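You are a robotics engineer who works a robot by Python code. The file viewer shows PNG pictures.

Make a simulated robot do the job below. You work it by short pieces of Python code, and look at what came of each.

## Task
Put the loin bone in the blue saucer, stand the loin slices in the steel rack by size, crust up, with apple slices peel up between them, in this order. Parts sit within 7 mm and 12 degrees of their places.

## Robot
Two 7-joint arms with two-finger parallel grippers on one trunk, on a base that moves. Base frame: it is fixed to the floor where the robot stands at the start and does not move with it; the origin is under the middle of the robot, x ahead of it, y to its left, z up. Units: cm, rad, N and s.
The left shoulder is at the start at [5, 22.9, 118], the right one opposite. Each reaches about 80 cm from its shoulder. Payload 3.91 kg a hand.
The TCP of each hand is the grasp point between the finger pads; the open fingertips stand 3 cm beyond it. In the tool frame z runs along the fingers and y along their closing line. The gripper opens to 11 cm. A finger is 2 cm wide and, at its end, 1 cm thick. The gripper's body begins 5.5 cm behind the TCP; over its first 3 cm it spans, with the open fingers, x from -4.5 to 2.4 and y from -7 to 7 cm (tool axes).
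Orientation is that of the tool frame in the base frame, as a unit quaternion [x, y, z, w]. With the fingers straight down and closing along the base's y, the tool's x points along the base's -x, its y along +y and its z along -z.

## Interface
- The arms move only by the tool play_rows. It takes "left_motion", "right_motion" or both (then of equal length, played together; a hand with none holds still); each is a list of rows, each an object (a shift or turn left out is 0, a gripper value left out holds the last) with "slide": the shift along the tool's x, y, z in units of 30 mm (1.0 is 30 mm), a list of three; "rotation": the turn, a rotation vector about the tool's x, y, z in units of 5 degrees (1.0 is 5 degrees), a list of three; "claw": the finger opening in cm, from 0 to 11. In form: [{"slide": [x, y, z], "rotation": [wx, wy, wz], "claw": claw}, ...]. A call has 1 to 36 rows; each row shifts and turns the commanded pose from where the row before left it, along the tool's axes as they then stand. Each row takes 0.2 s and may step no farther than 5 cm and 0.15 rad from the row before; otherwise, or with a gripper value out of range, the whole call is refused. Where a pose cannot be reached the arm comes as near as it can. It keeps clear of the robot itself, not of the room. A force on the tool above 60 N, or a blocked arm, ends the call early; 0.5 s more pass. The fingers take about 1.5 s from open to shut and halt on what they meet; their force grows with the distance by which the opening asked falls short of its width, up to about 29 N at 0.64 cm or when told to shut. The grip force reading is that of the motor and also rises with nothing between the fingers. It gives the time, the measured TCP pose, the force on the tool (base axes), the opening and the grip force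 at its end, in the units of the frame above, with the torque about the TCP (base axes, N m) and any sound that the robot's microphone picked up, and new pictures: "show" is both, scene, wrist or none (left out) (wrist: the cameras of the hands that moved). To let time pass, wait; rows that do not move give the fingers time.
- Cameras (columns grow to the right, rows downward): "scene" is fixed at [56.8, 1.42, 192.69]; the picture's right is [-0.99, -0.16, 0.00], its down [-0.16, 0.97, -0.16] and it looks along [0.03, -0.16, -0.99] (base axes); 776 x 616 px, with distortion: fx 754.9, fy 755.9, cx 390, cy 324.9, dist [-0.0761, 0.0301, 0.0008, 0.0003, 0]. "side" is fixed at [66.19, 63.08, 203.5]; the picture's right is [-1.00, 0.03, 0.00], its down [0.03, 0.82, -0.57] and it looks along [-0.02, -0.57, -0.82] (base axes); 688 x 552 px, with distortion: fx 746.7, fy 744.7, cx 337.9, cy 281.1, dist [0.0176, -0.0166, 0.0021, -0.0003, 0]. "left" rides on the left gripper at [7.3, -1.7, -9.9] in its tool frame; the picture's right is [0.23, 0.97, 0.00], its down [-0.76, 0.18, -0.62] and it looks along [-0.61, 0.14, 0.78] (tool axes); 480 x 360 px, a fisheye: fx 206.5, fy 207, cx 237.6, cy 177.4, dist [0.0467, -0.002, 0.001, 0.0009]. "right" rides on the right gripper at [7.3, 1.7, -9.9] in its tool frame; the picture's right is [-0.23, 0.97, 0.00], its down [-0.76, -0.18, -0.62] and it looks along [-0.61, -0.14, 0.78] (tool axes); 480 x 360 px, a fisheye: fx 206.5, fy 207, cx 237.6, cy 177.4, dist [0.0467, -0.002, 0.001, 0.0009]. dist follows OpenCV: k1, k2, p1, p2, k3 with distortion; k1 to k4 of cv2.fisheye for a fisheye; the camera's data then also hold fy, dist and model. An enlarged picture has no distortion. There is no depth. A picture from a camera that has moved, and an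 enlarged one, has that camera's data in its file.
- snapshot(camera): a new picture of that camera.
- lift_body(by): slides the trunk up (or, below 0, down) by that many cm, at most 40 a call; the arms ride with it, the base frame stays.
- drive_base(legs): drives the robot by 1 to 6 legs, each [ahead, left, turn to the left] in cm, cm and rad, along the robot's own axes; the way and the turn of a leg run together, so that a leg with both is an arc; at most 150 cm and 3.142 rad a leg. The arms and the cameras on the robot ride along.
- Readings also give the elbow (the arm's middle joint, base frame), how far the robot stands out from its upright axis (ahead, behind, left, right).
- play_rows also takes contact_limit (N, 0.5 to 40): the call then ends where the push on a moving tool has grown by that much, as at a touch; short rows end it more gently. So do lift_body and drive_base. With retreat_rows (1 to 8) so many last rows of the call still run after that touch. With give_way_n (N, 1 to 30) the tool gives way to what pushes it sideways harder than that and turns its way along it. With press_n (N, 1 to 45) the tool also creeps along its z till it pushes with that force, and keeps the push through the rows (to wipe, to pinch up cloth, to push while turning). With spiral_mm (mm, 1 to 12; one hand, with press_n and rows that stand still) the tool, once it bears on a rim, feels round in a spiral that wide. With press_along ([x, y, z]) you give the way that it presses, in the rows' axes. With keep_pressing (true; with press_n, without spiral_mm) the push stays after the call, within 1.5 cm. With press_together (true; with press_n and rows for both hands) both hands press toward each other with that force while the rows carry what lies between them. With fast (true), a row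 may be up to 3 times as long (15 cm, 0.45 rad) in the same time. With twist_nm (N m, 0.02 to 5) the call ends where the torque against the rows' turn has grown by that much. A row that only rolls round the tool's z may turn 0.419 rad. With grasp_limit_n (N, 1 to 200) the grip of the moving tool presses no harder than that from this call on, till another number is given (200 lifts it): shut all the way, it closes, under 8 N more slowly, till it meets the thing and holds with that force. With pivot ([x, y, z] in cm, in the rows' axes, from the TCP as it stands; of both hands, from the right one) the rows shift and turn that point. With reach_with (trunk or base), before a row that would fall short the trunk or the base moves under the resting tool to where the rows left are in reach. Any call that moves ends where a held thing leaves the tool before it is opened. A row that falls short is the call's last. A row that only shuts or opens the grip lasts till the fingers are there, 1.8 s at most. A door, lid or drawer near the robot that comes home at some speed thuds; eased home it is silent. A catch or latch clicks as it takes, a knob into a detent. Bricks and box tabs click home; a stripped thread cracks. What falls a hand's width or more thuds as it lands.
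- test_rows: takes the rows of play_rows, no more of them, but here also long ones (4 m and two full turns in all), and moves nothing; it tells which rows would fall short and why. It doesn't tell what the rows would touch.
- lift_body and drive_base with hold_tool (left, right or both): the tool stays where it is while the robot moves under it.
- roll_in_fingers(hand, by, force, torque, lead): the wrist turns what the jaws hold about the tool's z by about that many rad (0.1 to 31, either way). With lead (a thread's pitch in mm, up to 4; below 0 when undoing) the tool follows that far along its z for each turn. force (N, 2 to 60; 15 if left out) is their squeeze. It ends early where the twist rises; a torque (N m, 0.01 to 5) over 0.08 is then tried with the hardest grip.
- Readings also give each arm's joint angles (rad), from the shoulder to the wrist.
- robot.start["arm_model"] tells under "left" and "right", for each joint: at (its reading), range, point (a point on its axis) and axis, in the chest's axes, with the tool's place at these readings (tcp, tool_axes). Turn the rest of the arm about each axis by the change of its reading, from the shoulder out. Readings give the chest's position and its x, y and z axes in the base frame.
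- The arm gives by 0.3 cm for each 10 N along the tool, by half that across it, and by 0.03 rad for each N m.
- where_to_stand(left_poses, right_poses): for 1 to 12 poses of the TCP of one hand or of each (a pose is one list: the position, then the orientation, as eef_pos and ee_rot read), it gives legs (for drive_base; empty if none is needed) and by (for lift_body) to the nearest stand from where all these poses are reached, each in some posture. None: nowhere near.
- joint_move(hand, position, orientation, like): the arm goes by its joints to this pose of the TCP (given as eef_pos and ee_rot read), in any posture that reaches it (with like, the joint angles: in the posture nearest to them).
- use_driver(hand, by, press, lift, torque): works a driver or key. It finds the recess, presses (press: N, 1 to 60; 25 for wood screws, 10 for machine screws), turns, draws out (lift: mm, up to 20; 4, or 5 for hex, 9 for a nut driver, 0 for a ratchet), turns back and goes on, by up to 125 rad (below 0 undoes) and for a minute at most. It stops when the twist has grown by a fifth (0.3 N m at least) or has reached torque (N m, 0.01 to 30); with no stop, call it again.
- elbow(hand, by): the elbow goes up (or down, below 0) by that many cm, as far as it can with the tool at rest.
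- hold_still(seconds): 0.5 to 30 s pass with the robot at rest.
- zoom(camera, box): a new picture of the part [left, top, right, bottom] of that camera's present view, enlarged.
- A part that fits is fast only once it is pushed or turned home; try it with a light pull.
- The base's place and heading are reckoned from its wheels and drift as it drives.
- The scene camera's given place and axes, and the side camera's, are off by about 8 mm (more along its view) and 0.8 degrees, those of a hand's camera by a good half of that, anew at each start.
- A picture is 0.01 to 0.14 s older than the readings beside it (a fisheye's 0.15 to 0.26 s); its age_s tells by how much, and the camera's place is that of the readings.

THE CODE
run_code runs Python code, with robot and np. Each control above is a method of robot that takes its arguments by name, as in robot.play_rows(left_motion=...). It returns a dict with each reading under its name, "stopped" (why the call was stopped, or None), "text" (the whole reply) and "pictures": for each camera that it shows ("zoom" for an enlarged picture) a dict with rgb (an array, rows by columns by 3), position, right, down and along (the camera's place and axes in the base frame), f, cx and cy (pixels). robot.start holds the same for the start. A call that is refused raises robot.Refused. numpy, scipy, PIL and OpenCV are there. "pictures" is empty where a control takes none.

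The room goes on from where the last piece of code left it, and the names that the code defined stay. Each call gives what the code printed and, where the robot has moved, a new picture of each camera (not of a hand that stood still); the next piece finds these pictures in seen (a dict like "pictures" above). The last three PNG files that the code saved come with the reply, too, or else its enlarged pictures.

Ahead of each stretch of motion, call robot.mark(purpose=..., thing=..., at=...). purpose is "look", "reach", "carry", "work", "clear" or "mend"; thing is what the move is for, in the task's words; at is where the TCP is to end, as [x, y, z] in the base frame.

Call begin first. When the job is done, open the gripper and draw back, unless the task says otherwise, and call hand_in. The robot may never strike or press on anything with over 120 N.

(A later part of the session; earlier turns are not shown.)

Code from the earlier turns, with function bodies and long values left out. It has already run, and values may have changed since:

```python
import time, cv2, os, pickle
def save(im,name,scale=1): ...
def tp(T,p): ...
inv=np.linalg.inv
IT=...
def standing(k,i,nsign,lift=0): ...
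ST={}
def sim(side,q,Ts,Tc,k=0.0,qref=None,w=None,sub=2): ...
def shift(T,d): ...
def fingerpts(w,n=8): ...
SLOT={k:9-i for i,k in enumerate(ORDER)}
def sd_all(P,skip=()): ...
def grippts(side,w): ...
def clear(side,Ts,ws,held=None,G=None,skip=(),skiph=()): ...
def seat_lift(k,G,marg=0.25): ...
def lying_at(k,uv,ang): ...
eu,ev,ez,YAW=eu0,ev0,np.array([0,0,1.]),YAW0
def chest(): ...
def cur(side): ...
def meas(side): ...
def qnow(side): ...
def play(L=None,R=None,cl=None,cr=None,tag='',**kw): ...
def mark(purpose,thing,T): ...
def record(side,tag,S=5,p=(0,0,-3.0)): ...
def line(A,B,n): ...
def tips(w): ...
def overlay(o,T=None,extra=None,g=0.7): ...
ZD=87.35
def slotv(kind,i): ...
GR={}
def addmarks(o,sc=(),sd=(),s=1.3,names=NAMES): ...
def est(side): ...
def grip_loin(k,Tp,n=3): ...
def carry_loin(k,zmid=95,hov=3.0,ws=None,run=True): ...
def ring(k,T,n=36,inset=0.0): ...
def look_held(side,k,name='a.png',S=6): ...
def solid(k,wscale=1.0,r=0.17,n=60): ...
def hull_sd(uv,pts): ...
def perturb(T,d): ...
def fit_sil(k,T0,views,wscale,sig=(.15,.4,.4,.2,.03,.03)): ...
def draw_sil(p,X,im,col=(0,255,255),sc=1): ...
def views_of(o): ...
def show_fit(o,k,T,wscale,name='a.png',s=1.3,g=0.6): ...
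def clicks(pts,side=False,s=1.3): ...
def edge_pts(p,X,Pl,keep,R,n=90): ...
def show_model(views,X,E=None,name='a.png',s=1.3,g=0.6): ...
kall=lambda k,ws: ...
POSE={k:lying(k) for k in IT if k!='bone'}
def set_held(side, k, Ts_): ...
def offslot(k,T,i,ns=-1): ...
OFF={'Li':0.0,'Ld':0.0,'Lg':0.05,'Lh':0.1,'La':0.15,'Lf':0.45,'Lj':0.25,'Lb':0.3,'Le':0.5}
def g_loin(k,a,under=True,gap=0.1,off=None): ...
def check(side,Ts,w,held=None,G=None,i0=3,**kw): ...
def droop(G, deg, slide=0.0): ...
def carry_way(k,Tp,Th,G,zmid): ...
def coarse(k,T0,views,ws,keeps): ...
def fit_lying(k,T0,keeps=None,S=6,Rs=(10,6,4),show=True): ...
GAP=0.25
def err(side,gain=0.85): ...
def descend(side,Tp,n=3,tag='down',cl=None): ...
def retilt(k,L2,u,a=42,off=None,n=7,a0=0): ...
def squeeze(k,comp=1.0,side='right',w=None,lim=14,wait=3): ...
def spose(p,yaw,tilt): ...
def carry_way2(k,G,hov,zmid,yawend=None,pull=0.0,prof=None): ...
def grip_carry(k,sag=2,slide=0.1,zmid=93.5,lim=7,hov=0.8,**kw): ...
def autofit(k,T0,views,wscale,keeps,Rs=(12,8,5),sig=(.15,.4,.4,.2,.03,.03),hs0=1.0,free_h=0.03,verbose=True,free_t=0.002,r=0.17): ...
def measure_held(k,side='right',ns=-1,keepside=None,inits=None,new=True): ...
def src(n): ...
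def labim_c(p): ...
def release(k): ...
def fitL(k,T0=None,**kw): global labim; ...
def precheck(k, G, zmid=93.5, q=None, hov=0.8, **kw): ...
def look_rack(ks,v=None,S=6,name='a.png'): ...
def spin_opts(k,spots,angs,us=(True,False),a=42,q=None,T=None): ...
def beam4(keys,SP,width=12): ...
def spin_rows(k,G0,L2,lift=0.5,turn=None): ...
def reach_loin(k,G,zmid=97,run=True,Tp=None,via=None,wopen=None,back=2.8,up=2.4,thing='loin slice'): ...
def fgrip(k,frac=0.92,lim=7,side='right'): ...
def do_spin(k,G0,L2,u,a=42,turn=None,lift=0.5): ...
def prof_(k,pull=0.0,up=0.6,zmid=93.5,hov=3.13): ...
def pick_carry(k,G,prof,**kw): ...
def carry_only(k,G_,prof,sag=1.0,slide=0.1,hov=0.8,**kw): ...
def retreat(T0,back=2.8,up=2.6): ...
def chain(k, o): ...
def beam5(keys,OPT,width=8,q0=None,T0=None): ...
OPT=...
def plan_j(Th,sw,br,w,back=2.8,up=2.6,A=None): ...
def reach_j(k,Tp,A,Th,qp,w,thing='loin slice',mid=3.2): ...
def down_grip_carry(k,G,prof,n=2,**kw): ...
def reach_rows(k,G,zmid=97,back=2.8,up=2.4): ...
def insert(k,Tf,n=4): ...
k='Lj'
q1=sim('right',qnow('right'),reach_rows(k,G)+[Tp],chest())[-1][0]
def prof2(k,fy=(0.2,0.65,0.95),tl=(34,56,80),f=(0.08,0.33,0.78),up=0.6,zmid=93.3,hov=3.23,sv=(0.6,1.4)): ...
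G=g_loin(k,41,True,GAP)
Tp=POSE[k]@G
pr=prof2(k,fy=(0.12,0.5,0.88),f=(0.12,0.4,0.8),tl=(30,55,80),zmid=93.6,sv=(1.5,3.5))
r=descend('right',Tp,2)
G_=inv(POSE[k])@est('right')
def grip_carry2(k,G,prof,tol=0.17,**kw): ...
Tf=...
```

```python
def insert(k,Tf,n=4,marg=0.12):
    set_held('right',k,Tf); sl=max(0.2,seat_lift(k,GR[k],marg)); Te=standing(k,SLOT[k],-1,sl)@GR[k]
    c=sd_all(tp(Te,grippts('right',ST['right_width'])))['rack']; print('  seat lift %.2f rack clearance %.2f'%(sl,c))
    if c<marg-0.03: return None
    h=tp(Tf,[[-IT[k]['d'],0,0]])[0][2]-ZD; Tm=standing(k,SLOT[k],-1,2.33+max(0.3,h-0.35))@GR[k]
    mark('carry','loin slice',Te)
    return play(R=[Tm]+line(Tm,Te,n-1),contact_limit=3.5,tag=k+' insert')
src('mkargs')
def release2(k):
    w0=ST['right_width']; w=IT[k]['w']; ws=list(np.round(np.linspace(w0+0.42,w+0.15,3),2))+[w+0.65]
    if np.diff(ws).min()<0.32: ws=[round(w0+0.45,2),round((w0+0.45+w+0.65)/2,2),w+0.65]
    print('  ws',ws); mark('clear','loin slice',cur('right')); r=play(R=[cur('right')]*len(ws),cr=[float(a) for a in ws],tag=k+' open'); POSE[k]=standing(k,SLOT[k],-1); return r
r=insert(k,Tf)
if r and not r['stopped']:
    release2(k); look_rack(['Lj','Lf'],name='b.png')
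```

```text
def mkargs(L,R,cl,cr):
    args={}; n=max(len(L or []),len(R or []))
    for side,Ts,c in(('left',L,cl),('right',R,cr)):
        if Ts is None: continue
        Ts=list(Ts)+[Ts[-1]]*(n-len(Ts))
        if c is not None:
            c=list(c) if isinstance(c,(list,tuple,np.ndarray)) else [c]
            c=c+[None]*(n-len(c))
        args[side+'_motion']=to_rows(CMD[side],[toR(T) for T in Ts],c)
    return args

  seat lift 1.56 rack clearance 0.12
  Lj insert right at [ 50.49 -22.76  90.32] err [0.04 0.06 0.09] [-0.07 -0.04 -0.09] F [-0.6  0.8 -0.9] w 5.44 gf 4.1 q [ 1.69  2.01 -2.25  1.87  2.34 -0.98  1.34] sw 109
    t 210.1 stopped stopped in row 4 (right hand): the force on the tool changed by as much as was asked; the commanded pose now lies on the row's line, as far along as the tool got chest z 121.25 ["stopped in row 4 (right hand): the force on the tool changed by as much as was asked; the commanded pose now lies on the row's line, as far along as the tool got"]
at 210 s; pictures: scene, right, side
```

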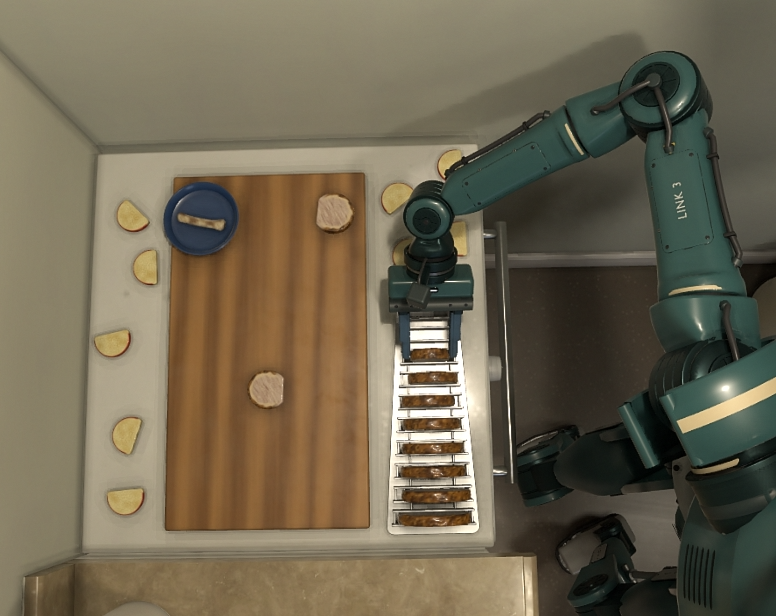

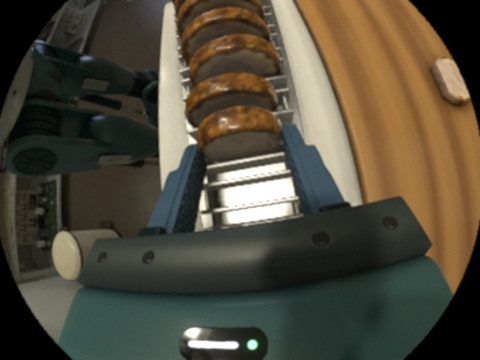

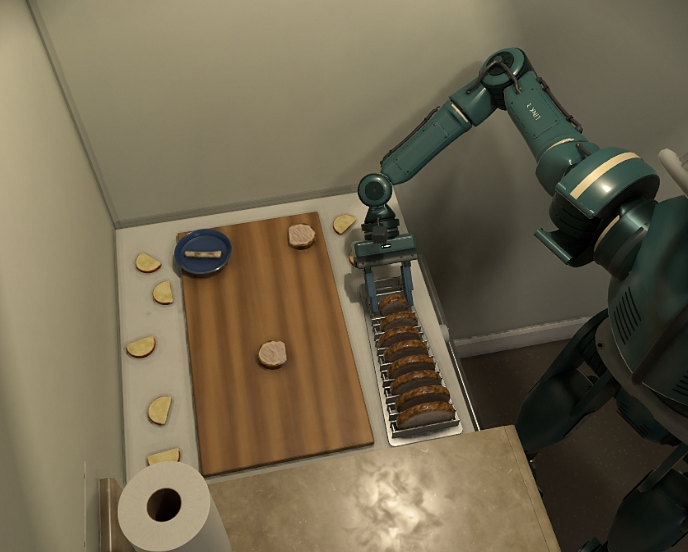

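```python
Tf=measure_held(k)
```

```text
inliers 103 of 109 hs 0.998
  centre off [0.03 0.13 1.55] tilt [-0.2  0.4 -0. ] bottom off u,v [0.01 0.12] above dividers -0.78
at 210 s; pictures: a.png
```

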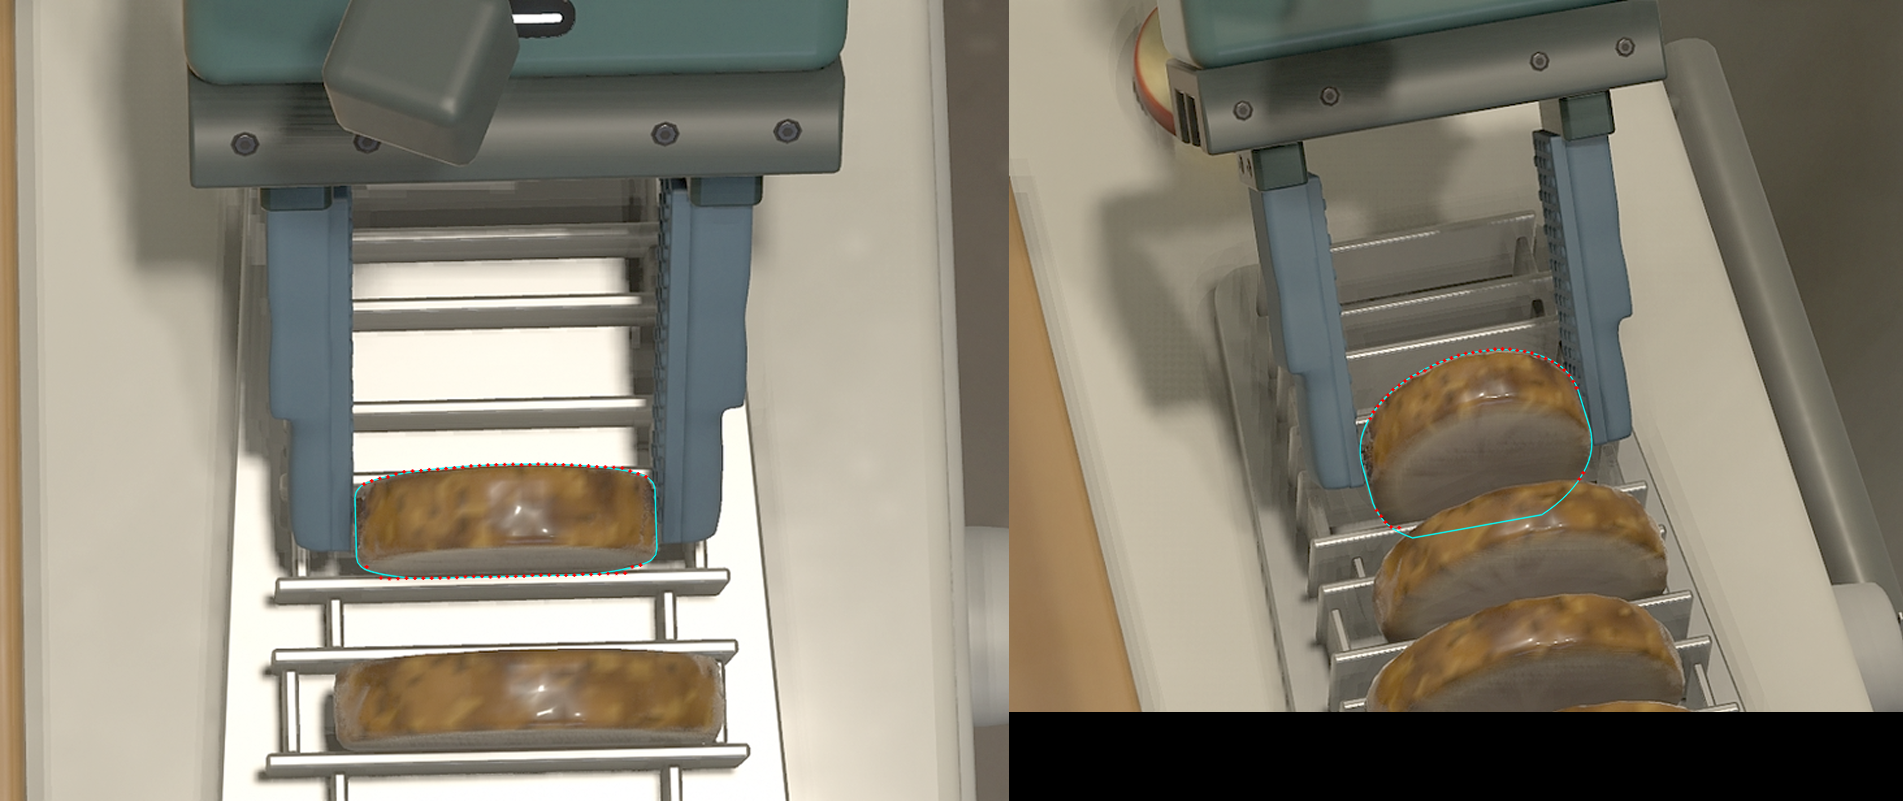

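```python
def release2(k,d=None):
    w0=ST['right_width']; w=IT[k]['w']; ws=list(np.round(np.linspace(w0+0.42,w+0.15,3),2))+[w+0.65]
    if np.diff(ws).min()<0.32: ws=[round(w0+0.45,2),round((w0+0.45+w+0.65)/2,2),w+0.65]
    T=cur('right') if d is None else shift(cur('right'),d)
    print('  ws',ws); mark('clear','loin slice',T); r=play(R=[T]*len(ws),cr=[float(a) for a in ws],tag=k+' open'); POSE[k]=standing(k,SLOT[k],-1); return r
release2(k,ez*0.08-ev*0.08); look_rack(['Lj','Lf'],name='b.png')
k='Lb'; OFF['Lb']=0.25
for u0,a in((True,41),(False,44)):
    G=g_loin(k,a,u0,GAP); Tp=POSE[k]@G; print(u0); reach_loin(k,G,run=False)
G=g_loin(k,41,True,GAP); q1=sim('right',qnow('right'),reach_rows(k,G)+[POSE[k]@G],chest())[-1][0]
precheck(k,G,q=q1,prof=prof2(k)); precheck(k,G,q=q1,prof=prof_(k)); print(seat_lift(k,G))
```

```text
ws [np.float64(5.86), np.float64(6.26), np.float64(6.65), 7.15]
  Lj open right at [ 50.5  -22.89  90.51] err [ 0.01 -0.05  0.11] [ 0.01  0.01 -0.03] F [-0.5  0.2  0.2] w 7.15 gf 0.2 q [ 1.69  2.01 -2.24  1.87  2.34 -0.99  1.35] sw 109
    t 210.9 stopped None chest z 121.25 []
True
  n 23 step [1.98 0.12] err 0.0 lim j3 0.33 room 3.0 dq 0.10 sw 108 [ 1.65  2.06 -2.16  1.82  0.88 -0.44  0.72]
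   [('Lb', 0.66, 22), ('room', 2.38, 22), ('Lj', 3.46, 3), ('rack', 4.33, 3)] every row is in reach
False
  n 20 step [2.05 0.13] err 0.0 lim j7 0.27 room 3.0 dq 0.32 sw 150 [ 0.29  1.93 -1.38  1.83  2.53  0.33  2.68]
   [('Lb', 0.66, 19), ('room', 2.38, 19), ('Lj', 3.37, 3), ('rack', 4.69, 3)] every row is in reach
  pick q [ 1.68  2.06 -2.2   1.8   0.85 -0.43  0.74] n 20 err 0.00 lim j3 0.38 room 2.9 dq 0.18 end [ 1.59  2.03 -2.14  1.78  2.46 -1.1   1.23] [((0.8, 16), 'held/rack'), ((1.8, 16), 'held/Lj'), ((2.01, 16), 'rack'), ((2.32, 16), 'Lj')]
  pick q [ 1.68  2.06 -2.2   1.8   0.85 -0.43  0.74] n 21 err 0.00 lim j5 0.29 room 3.0 dq 0.20 end [ 1.41  1.98 -2.05  1.78  2.57 -1.05  1.15] [((0.8, 17), 'held/rack'), ((1.8, 17), 'held/Lj'), ((2.01, 17), 'rack'), ((2.32, 17), 'Lj')]
1.4394191604455244
at 211 s; pictures: scene, right, side, b.png
```

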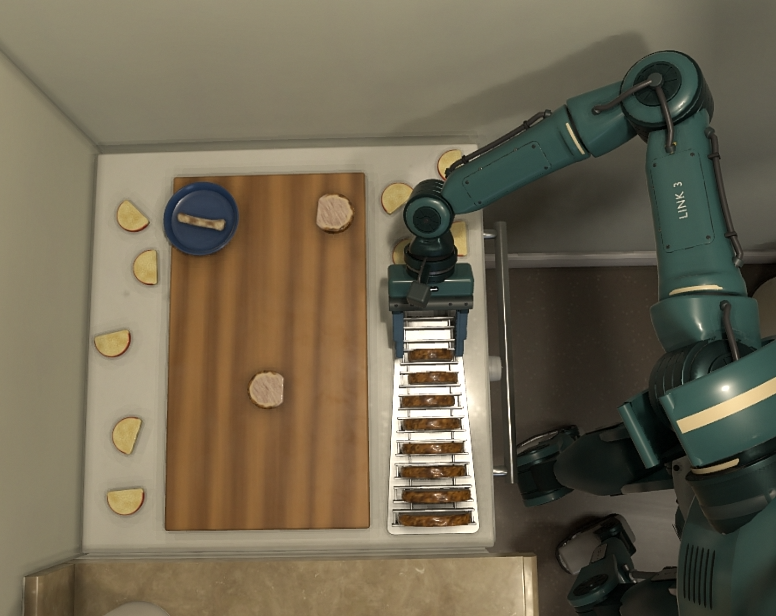

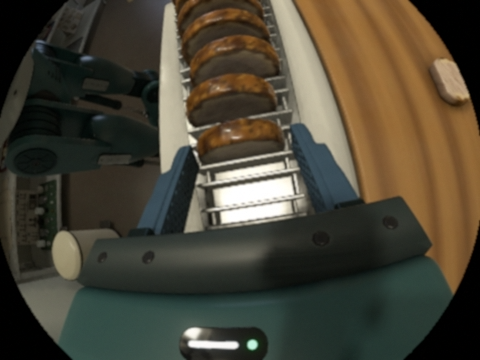

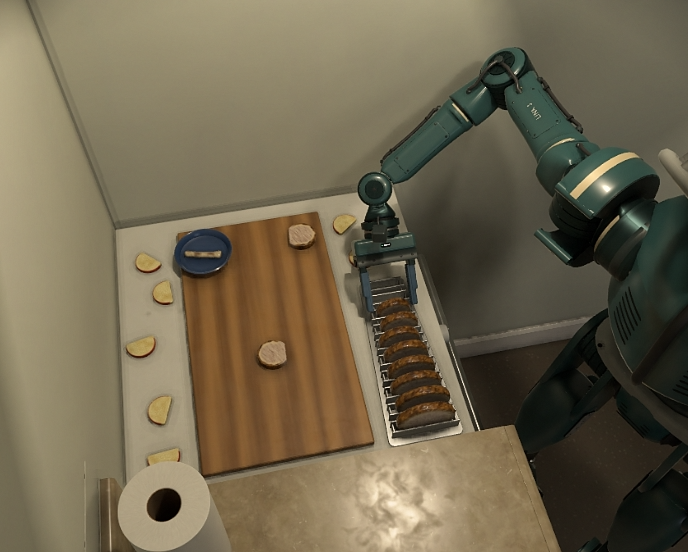

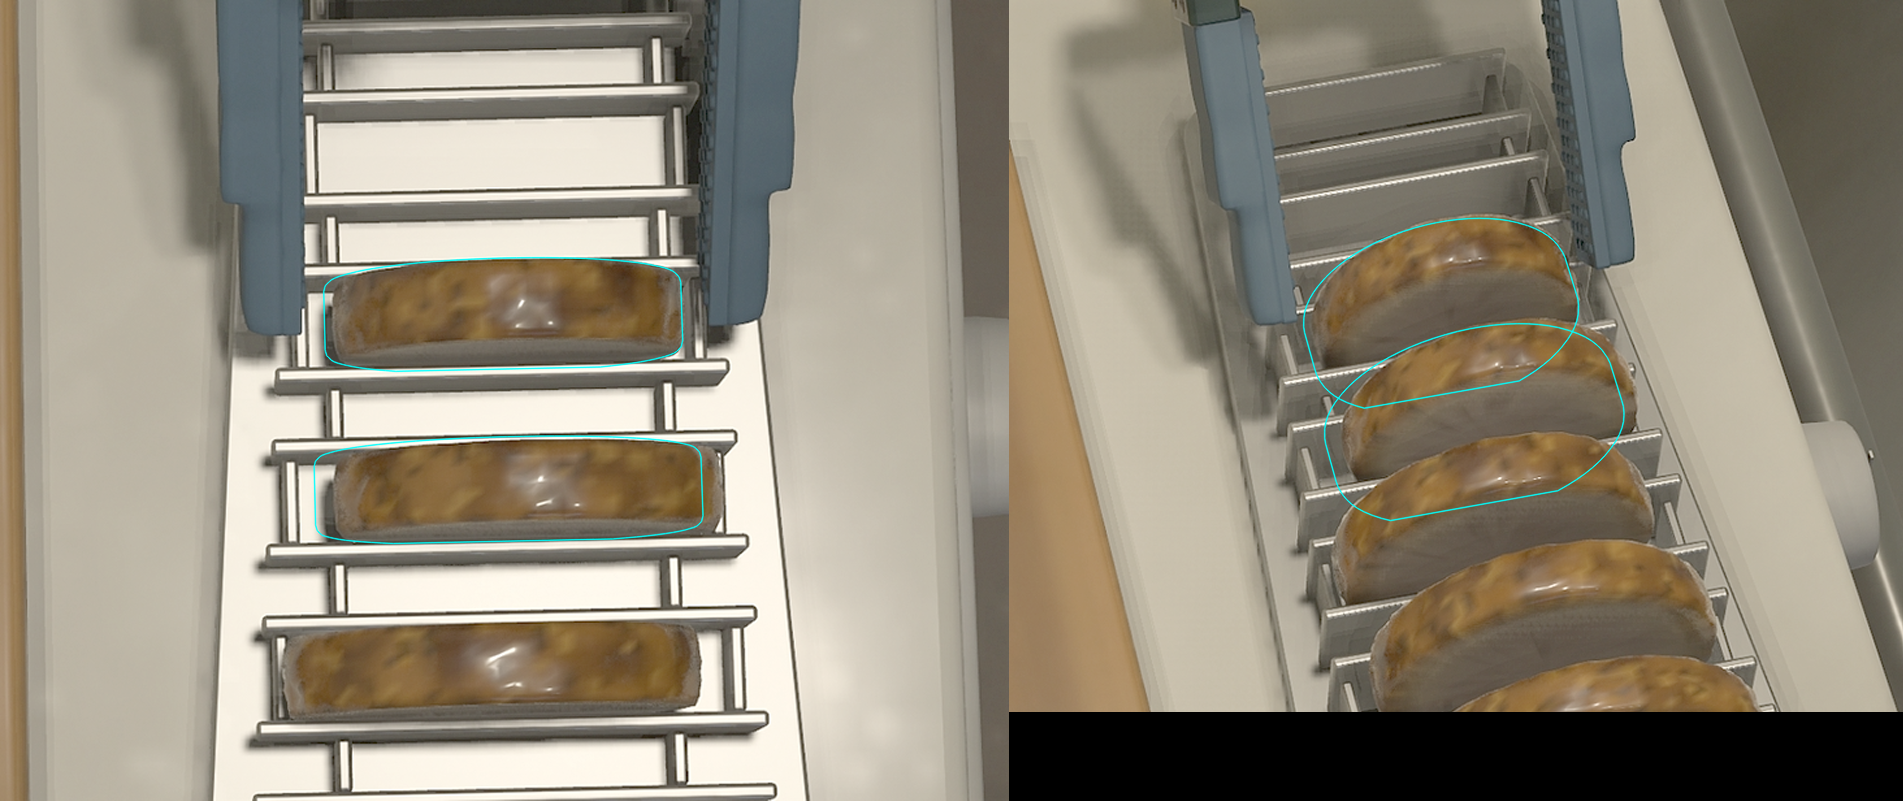

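```python
Tf=None
if reach_loin(k,G,zmid=96):
    r=descend('right',POSE[k]@G,2)
    if not r['stopped']: Tf=grip_carry2(k,G,prof2(k),tol=0.14,sag=0.5,slide=0.05,hov=0.85)
```

```text
n 23 step [1.96 0.12] err 0.0 lim j3 0.33 room 3.0 dq 0.10 sw 108 [ 1.65  2.06 -2.16  1.82  0.88 -0.44  0.72]
   [('Lb', 0.66, 22), ('room', 2.38, 22), ('Lj', 3.39, 3), ('rack', 4.21, 3)] every row is in reach
  Lb reach right at [ 62.48 -41.64  90.07] err [-0.02  0.14  0.07] [ 0.32  0.01 -0.  ] F [0.1 0.1 0.2] w 7.34 gf 0.0 q [ 1.61  2.06 -2.13  1.82  0.89 -0.43  0.73] sw 109
    t 215.7 stopped None chest z 120.99 []
  down right at [ 62.55 -41.9   89.14] err [0.03 0.   0.01] [ 0.25  0.15 -0.05] F [ 0.3  0.6 -0.3] w 7.34 gf 0.0 q [ 1.63  2.04 -2.17  1.79  0.87 -0.41  0.75] sw 110
    t 216.6 stopped None chest z 120.99 []
   grip off (crest,side,up) [-0.05  0.11 -0.06]
  grip right at [ 62.57 -41.88  89.13] err [ 0.05  0.02 -0.01] [ 0.28 -0.03  0.05] F [ 0.5  0.2 -0.6] w 5.43 gf 5.4 q [ 1.63  2.04 -2.17  1.79  0.87 -0.4   0.75] sw 110
    t 218.7 stopped None chest z 120.99 []
  settle right at [ 62.56 -41.88  89.13] err [ 0.04  0.02 -0.01] [ 0.33 -0.02  0.03] F [-0.1 -0.4 -0.3] w 4.98 gf 5.0 q [ 1.63  2.04 -2.17  1.79  0.87 -0.4   0.75] sw 110
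    t 220.1 stopped None chest z 120.99 []
  n 22 step [2.95 0.14] err 0.0 lim j3 0.40 room 3.0 dq 0.18 sw 112 [ 1.55  2.03 -2.1   1.8   2.44 -1.08  1.26]
   [('held/rack', 0.85, 21), ('held/Lj', 1.8, 21), ('held/room', 1.94, 3), ('rack', 1.98, 21)] every row is in reach
  Lb carry right at [ 50.5  -26.22  92.04] err [-0.01 -0.1  -0.  ] [ 0.02 -0.15  0.33] F [-0.2 -0.7 -0.3] w 5.01 gf 5.5 q [ 1.66  2.04 -2.18  1.78  2.4  -1.11  1.27] sw 109
    t 225.0 stopped None chest z 121.77 []
  inliers 127 of 135 hs 0.986
  centre off [ 0.02 -0.32  3.29] tilt [ 1.4 -0.7  0.6] bottom off u,v [ 0.05 -0.26] above dividers 0.96
at 225 s; pictures: scene, right, side, a.png
```

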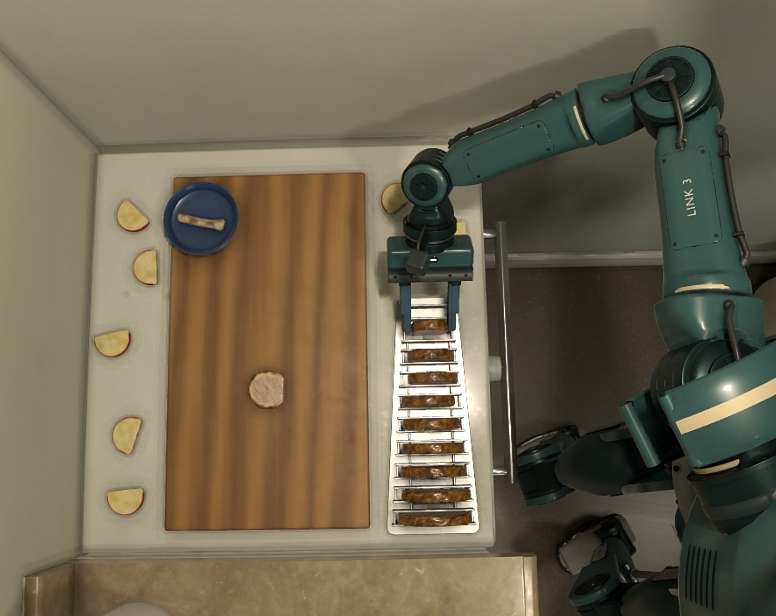

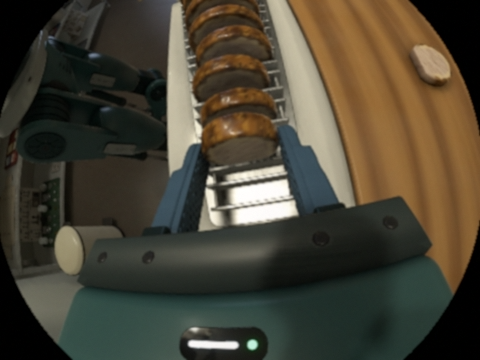

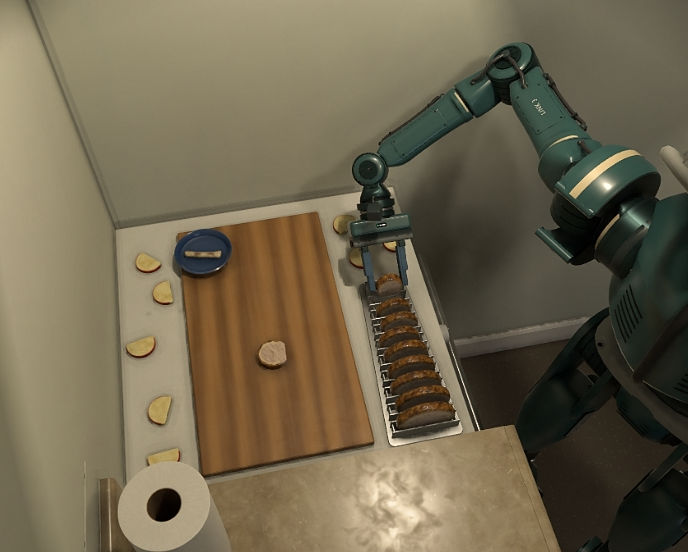

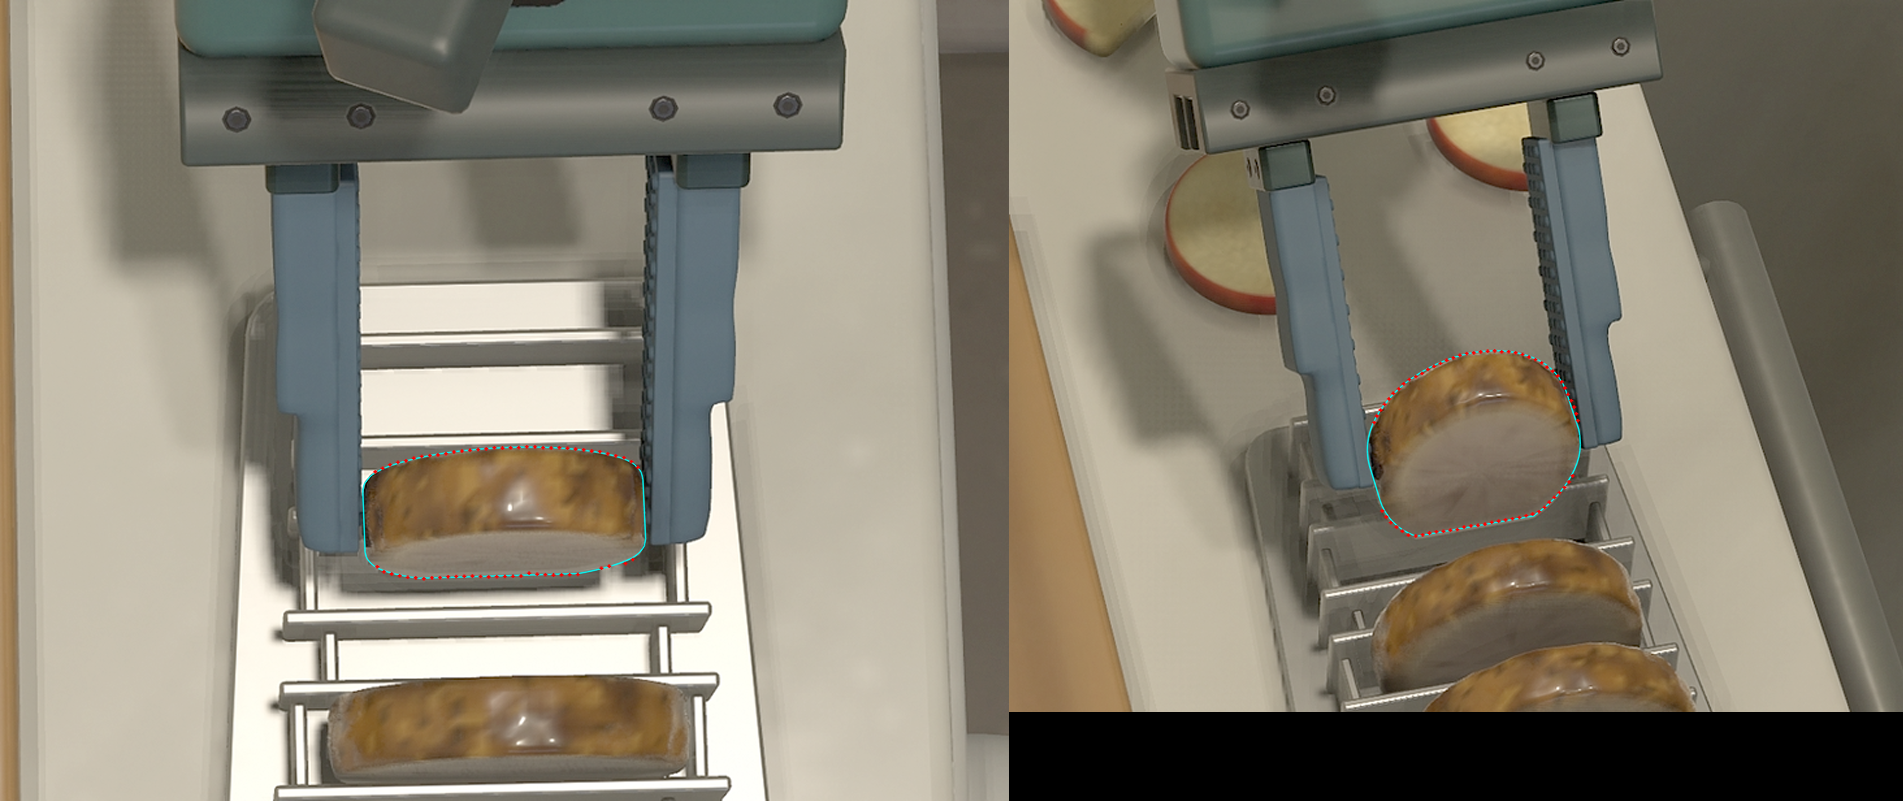

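```python
r=insert(k,shift(Tf,ev*0.07),marg=0.22)
if r and not r['stopped']:
    release2(k); look_rack(['Lb','Lj'],name='b.png')
    OFF['Le']=0.3
    OPT['Le']=[(True,30),(True,34),(False,36),(False,33),('spin',(72,-18),True,110),('spin',(72,-18),False,100),('spin',(68,-20),False,60),('spin',(68,-20),True,60)]
    for b in beam5(['Le'],OPT,14): print(round(b[0],1),*b[3][0])
```

```text
seat lift 1.56 rack clearance 0.23
  Lb insert right at [ 50.49 -25.84  90.38] err [0.02 0.   0.02] [ 0.49 -0.01  0.09] F [ 0.1  0.2 -0.6] w 5.01 gf 5.5 q [ 1.66  2.01 -2.23  1.77  2.4  -1.05  1.26] sw 112
    t 226.1 stopped None chest z 121.77 []
  ws [np.float64(5.43), np.float64(5.79), np.float64(6.15), 6.65]
  Lb open right at [ 50.47 -25.89  90.38] err [-0.   -0.04  0.01] [ 0.05 -0.01  0.13] F [0.4 0.  0.2] w 6.71 gf 0.1 q [ 1.65  2.01 -2.23  1.78  2.39 -1.05  1.27] sw 112
    t 227.0 stopped None chest z 121.77 []
10.9 Le ('spin', (72, -18), False, 100) sw0 100 [ 1.46  1.13 -1.73  1.37  1.58 -1.31  0.68] reach 1.6 c 3.1 | 9.2 m 0.34 c 3.0 st 0.21 err 0.000 sw 116 [ 1.52  2.   -2.13  1.71  2.42 -1.07 -1.95]
11.0 Le ('spin', (72, -18), False, 100) sw0 110 [ 1.69  1.09 -2.07  1.37  1.71 -1.2   0.67] reach 1.6 c 3.1 | 9.4 m 0.28 c 3.3 st 0.20 err 0.000 sw 100 [ 1.88  2.12 -2.26  1.71  2.18 -1.23 -1.79]
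11.2 Le ('spin', (72, -18), False, 100) sw0 90 [ 1.21  1.13 -1.36  1.37  1.44 -1.42  0.67] reach 1.9 c 3.1 | 9.4 m 0.22 c 3.4 st 0.27 err 0.001 sw 128 [ 1.16  1.93 -1.93  1.71  2.64 -0.98 -2.1 ]
11.4 Le ('spin', (68, -20), False, 60) sw0 110 [ 1.69  1.09 -2.07  1.37  1.71 -1.2   0.67] reach 1.6 c 3.1 | 9.8 m 0.28 c 3.5 st 0.31 err 0.001 sw 92 [ 2.01  2.19 -2.29  1.71  2.08 -1.32 -1.74]
11.8 Le ('spin', (68, -20), False, 60) sw0 100 [ 1.46  1.13 -1.73  1.37  1.58 -1.31  0.68] reach 1.6 c 3.1 | 10.2 m 0.18 c 3.0 st 0.36 err 0.002 sw 110 [ 1.66  2.04 -2.19  1.71  2.33 -1.12 -1.89]
12.4 Le ('spin', (72, -18), True, 110) sw0 110 [ 1.69  1.09 -2.07  1.37 -1.43  1.2   0.67] reach 3.2 c 3.1 | 9.2 m 0.27 c 3.2 st 0.19 err 0.000 sw 107 [ 1.81  2.07 -2.3   1.63 -0.76  1.22 -1.95]
12.4 Le ('spin', (72, -18), True, 110) sw0 100 [ 1.46  1.13 -1.73  1.37 -1.56  1.31  0.68] reach 3.3 c 3.1 | 9.1 m 0.40 c 3.1 st 0.22 err 0.000 sw 122 [ 1.46  1.95 -2.16  1.63 -0.52  1.1  -2.12]
12.7 Le ('spin', (72, -18), True, 110) sw0 90 [ 1.21  1.13 -1.36  1.37 -1.7   1.42  0.67] reach 3.5 c 3.1 | 9.2 m 0.34 c 3.6 st 0.28 err 0.000 sw 133 [ 1.08  1.88 -1.95  1.63 -0.31  1.05 -2.27]
12.7 Le ('spin', (68, -20), True, 60) sw0 110 [ 1.69  1.09 -2.07  1.37 -1.43  1.2   0.67] reach 3.2 c 3.1 | 9.5 m 0.23 c 3.5 st 0.31 err 0.001 sw 95 [ 2.02  2.17 -2.34  1.63 -0.94  1.34 -1.84]
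13.3 Le ('spin', (68, -20), True, 60) sw0 100 [ 1.46  1.13 -1.73  1.37 -1.56  1.31  0.68] reach 3.3 c 3.1 | 10.0 m 0.25 c 3.0 st 0.37 err 0.003 sw 113 [ 1.69  2.02 -2.26  1.63 -0.67  1.17 -2.01]
13.6 Le ('spin', (72, -18), True, 110) sw0 80 [ 0.98  1.09 -1.02  1.37 -1.83  1.53  0.65] reach 3.8 c 3.1 | 9.8 m 0.26 c 4.2 st 0.34 err 0.002 sw 141 [ 0.77  1.86 -1.74  1.63 -0.17  1.02 -2.38]
14.2 Le ('spin', (68, -20), True, 60) sw0 90 [ 1.21  1.13 -1.36  1.37 -1.7   1.42  0.67] reach 3.5 c 3.1 | 10.7 m 0.13 c 3.2 st 0.42 err 0.007 sw 126 [ 1.33  1.92 -2.1   1.63 -0.44  1.08 -2.17]
14.4 Le ('spin', (68, -20), True, 60) sw0 120 [ 1.87  1.03 -2.37  1.37 -1.28  1.09  0.65] reach 3.2 c 3.1 | 11.2 m 0.10 c 4.5 st 0.27 err 0.001 sw 76 [ 2.29  2.33 -2.32  1.63 -1.17  1.54 -1.72]
14.6 Le ('spin', (68, -20), False, 60) sw0 120 [ 1.87  1.03 -2.37  1.37  1.86 -1.09  0.65] reach 1.8 c 3.1 | 12.8 m 0.08 c 4.5 st 0.27 err 0.001 sw 74 [ 2.29  2.34 -2.29  1.71  1.86 -1.54 -1.64]
at 227 s; pictures: scene, right, side, b.png
```

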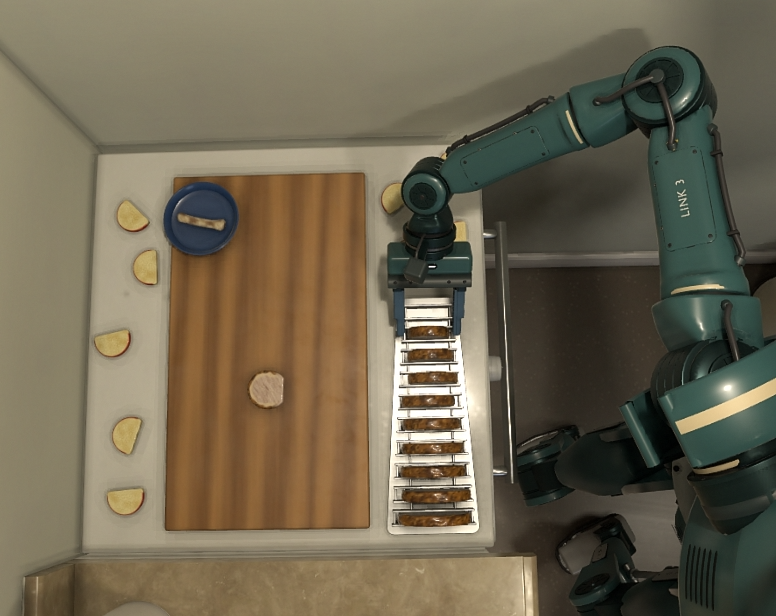

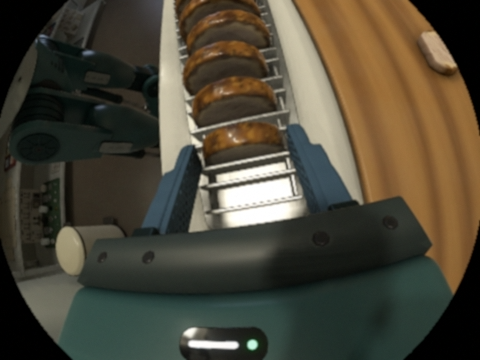

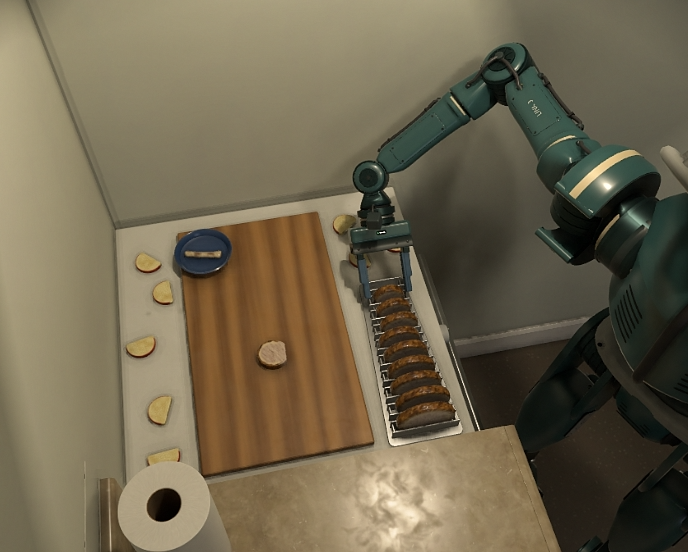

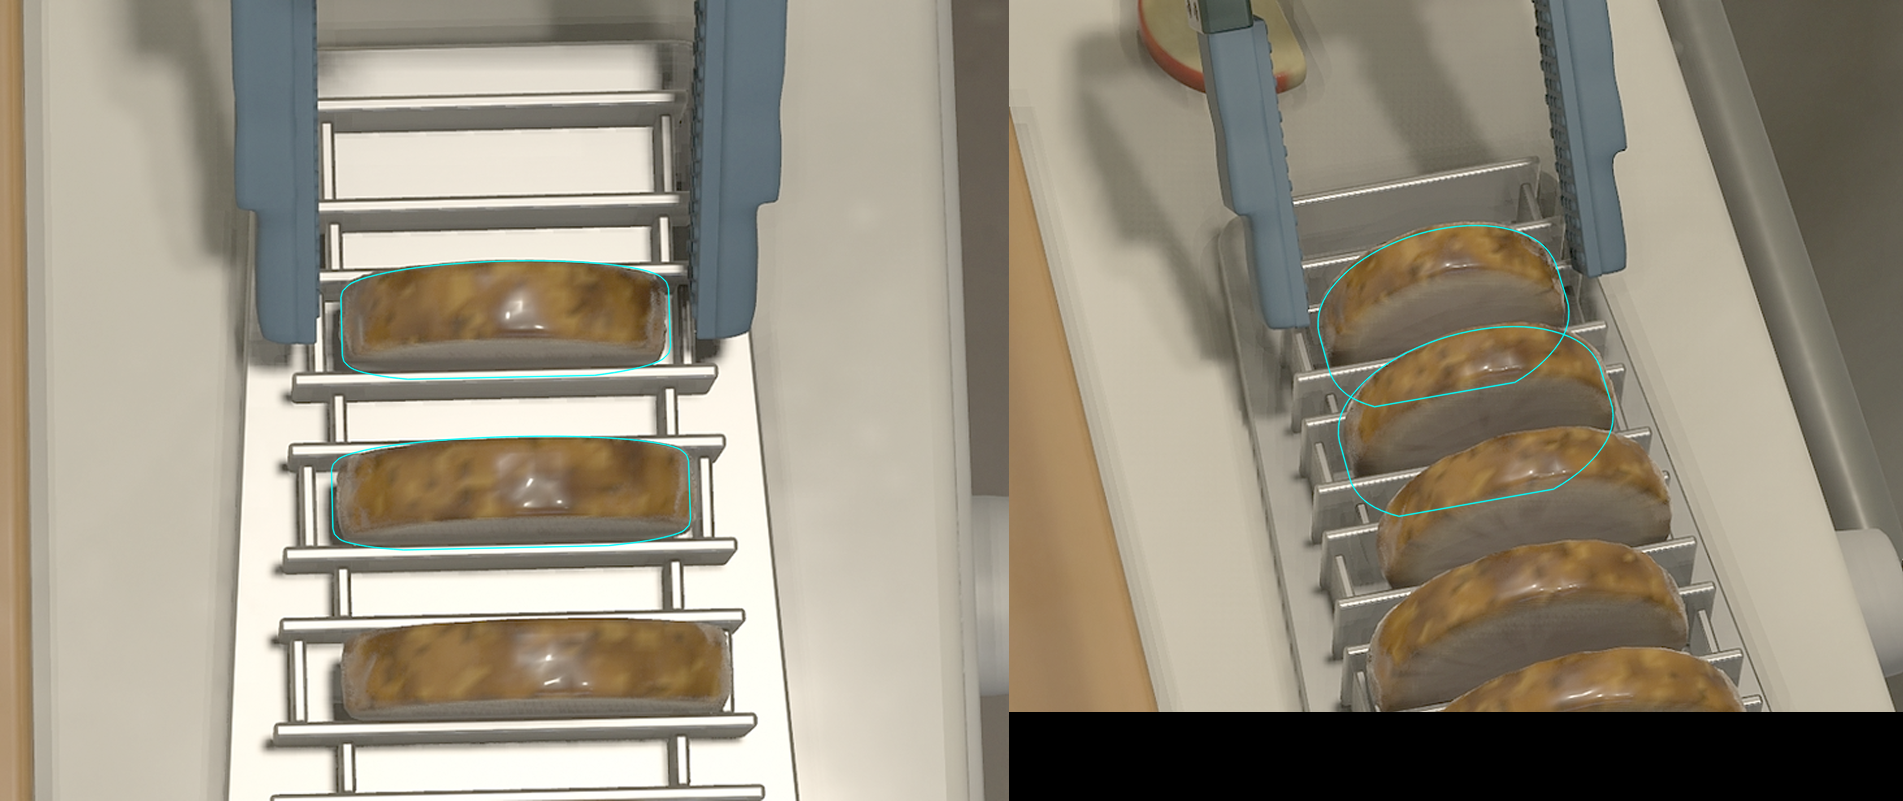

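```python
k='Le'; u0=False; G0=g_loin(k,0,u0,GAP); Tp=POSE[k]@G0; L2=lying_at(k,(71.5,-19.5),100); G=g_loin(k,45,u0,GAP)
reach_loin(k,G0,run=False)
sp=spin_rows(k,G0,L2); rt=retilt(k,L2,u0,45)
q1=sim('right',qnow('right'),reach_rows(k,G0)+[Tp]+sp+rt,chest()); print(q1[-1][0].round(2),max(a[1][0] for a in q1),min(a[3] for a in q1))
P_=POSE[k]; POSE[k]=L2; precheck(k,G,q=q1[-1][0],prof=prof_(k,0.05)); precheck(k,G,q=q1[-1][0],prof=prof2(k,sv=(2,3))); POSE[k]=P_
Te=standing(k,SLOT[k],-1,seat_lift(k,G))@G; print(seat_lift(k,G),clear('right',[Te],5,k,G,skiph=('rack',)))
if reach_loin(k,G0): ok=do_spin(k,G0,L2,u0,45); print(ok)
if ok: Lf_=fitL(k)
```

```text
n 20 step [2.02 0.13] err 0.0 lim j3 0.35 room 3.0 dq 0.08 sw 108 [ 1.54  1.09 -1.95  1.33  1.66 -1.18  0.67]
   [('Le', 0.65, 18), ('room', 2.38, 19), ('Lb', 2.52, 4), ('Lj', 4.44, 5)] every row is in reach
[ 1.54  0.83 -2.16  1.45  1.14 -1.6  -0.59] 2.1316282072803006e-14 3.0239705044590934
  pick q [ 1.54  0.83 -2.16  1.45  1.14 -1.6  -0.59] n 16 err 0.00 lim j3 0.41 room 3.1 dq 0.13 end [ 1.69  2.08 -2.15  1.72  2.33 -1.19 -1.86] [((0.8, 12), 'held/rack'), ((1.8, 12), 'held/Lb'), ((2.02, 12), 'rack'), ((2.37, 12), 'Lb')]
  pick q [ 1.54  0.83 -2.16  1.45  1.14 -1.6  -0.59] n 16 err 0.00 lim j3 0.39 room 3.1 dq 0.14 end [ 1.75  2.1  -2.18  1.72  2.29 -1.22 -1.84] [((0.8, 12), 'held/rack'), ((1.8, 12), 'held/Lb'), ((2.02, 12), 'rack'), ((2.37, 12), 'Lb')]
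1.4242135623730974 [((0.25, 0), 'rack'), ((1.74, 0), 'held/room'), ((1.8, 0), 'held/Lb'), ((2.05, 0), 'Lb')]
  n 20 step [2.02 0.13] err 0.0 lim j3 0.35 room 3.0 dq 0.08 sw 108 [ 1.54  1.09 -1.95  1.33  1.66 -1.18  0.67]
   [('Le', 0.65, 18), ('room', 2.38, 19), ('Lb', 2.52, 4), ('Lj', 4.44, 5)] every row is in reach
  Le reach right at [ 73.82 -16.22  90.05] err [ 0.08  0.01 -0.03] [ 0.04  0.08 -0.2 ] F [ 0.2 -0.  -0.8] w 6.79 gf 0.2 q [ 1.57  1.08 -1.98  1.33  1.68 -1.17  0.67] sw 109
    t 231.3 stopped None chest z 121.61 []
  down right at [ 73.69 -16.26  89.35] err [ 0.03 -0.03  0.04] [ 0.04 -0.02 -0.19] F [-0.   0.4 -0.2] w 6.79 gf 0.1 q [ 1.55  1.08 -1.98  1.32  1.67 -1.16  0.67] sw 109
    t 232.3 stopped None chest z 121.61 []
  Le grip right at [ 73.67 -16.26  89.32] err [ 0.01 -0.02  0.01] [0.04 0.02 0.19] F [-1.2  0.4 -0.1] w 5.04 gf 5.0 q [ 1.55  1.08 -1.98  1.32  1.67 -1.16  0.66] sw 109
    t 234.2 stopped None chest z 121.61 []
  n 17 step [0.35 0.13] err 0.0 lim j3 0.59 room 13.0 dq 0.13 sw 108 [ 1.55  1.2  -1.97  1.44  1.62 -1.16 -1.11]
   [('held/room', 1.46, 16), ('room', 1.71, 16), ('rack', 12.84, 16), ('Lf', 13.19, 16)] every row is in reach
  Le turn right at [ 71.41 -19.31  89.41] err [ 0.02 -0.    0.  ] [0.03 0.28 0.1 ] F [-0.2 -0.4  0.1] w 4.63 gf 4.7 q [ 1.53  1.2  -1.94  1.42  1.62 -1.17 -1.13] sw 108
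    t 238.0 stopped None chest z 121.61 []
  open right at [ 71.41 -19.31  89.41] err [0.01 0.   0.  ] [0.03 0.28 0.1 ] F [ 0.2  1.2 -0.1] w 6.84 gf 0.1 q [ 1.53  1.2  -1.94  1.42  1.62 -1.17 -1.13] sw 108
    t 238.8 stopped None chest z 121.61 []
  n 7 step [0.3  0.13] err 0.0 lim j3 0.40 room 10.1 dq 0.10 sw 117 [ 1.55  0.84 -2.16  1.45  1.14 -1.6  -0.6 ]
   [('Le', 0.65, 3), ('room', 1.85, 0), ('rack', 10.69, 6), ('Lh', 11.03, 6)] every row is in reach
  retilt right at [ 71.22 -17.71  89.69] err [0.02 0.1  0.13] [-0.01 -0.06  0.01] F [ 0.4  0.8 -0.1] w 6.84 gf 0.1 q [ 1.56  0.84 -2.17  1.45  1.14 -1.6  -0.59] sw 117
    t 240.6 stopped None chest z 121.44 []
True
  shift [ 0.04 -0.02  0.  ] turn [-0.  -0.  -0.2] h,t scale 0.999 1.0 n [77, 68] inliers 0.90
  Le [ 71.54 -19.52  86.73] 99.8
at 241 s; pictures: scene, right, side, a.png
```

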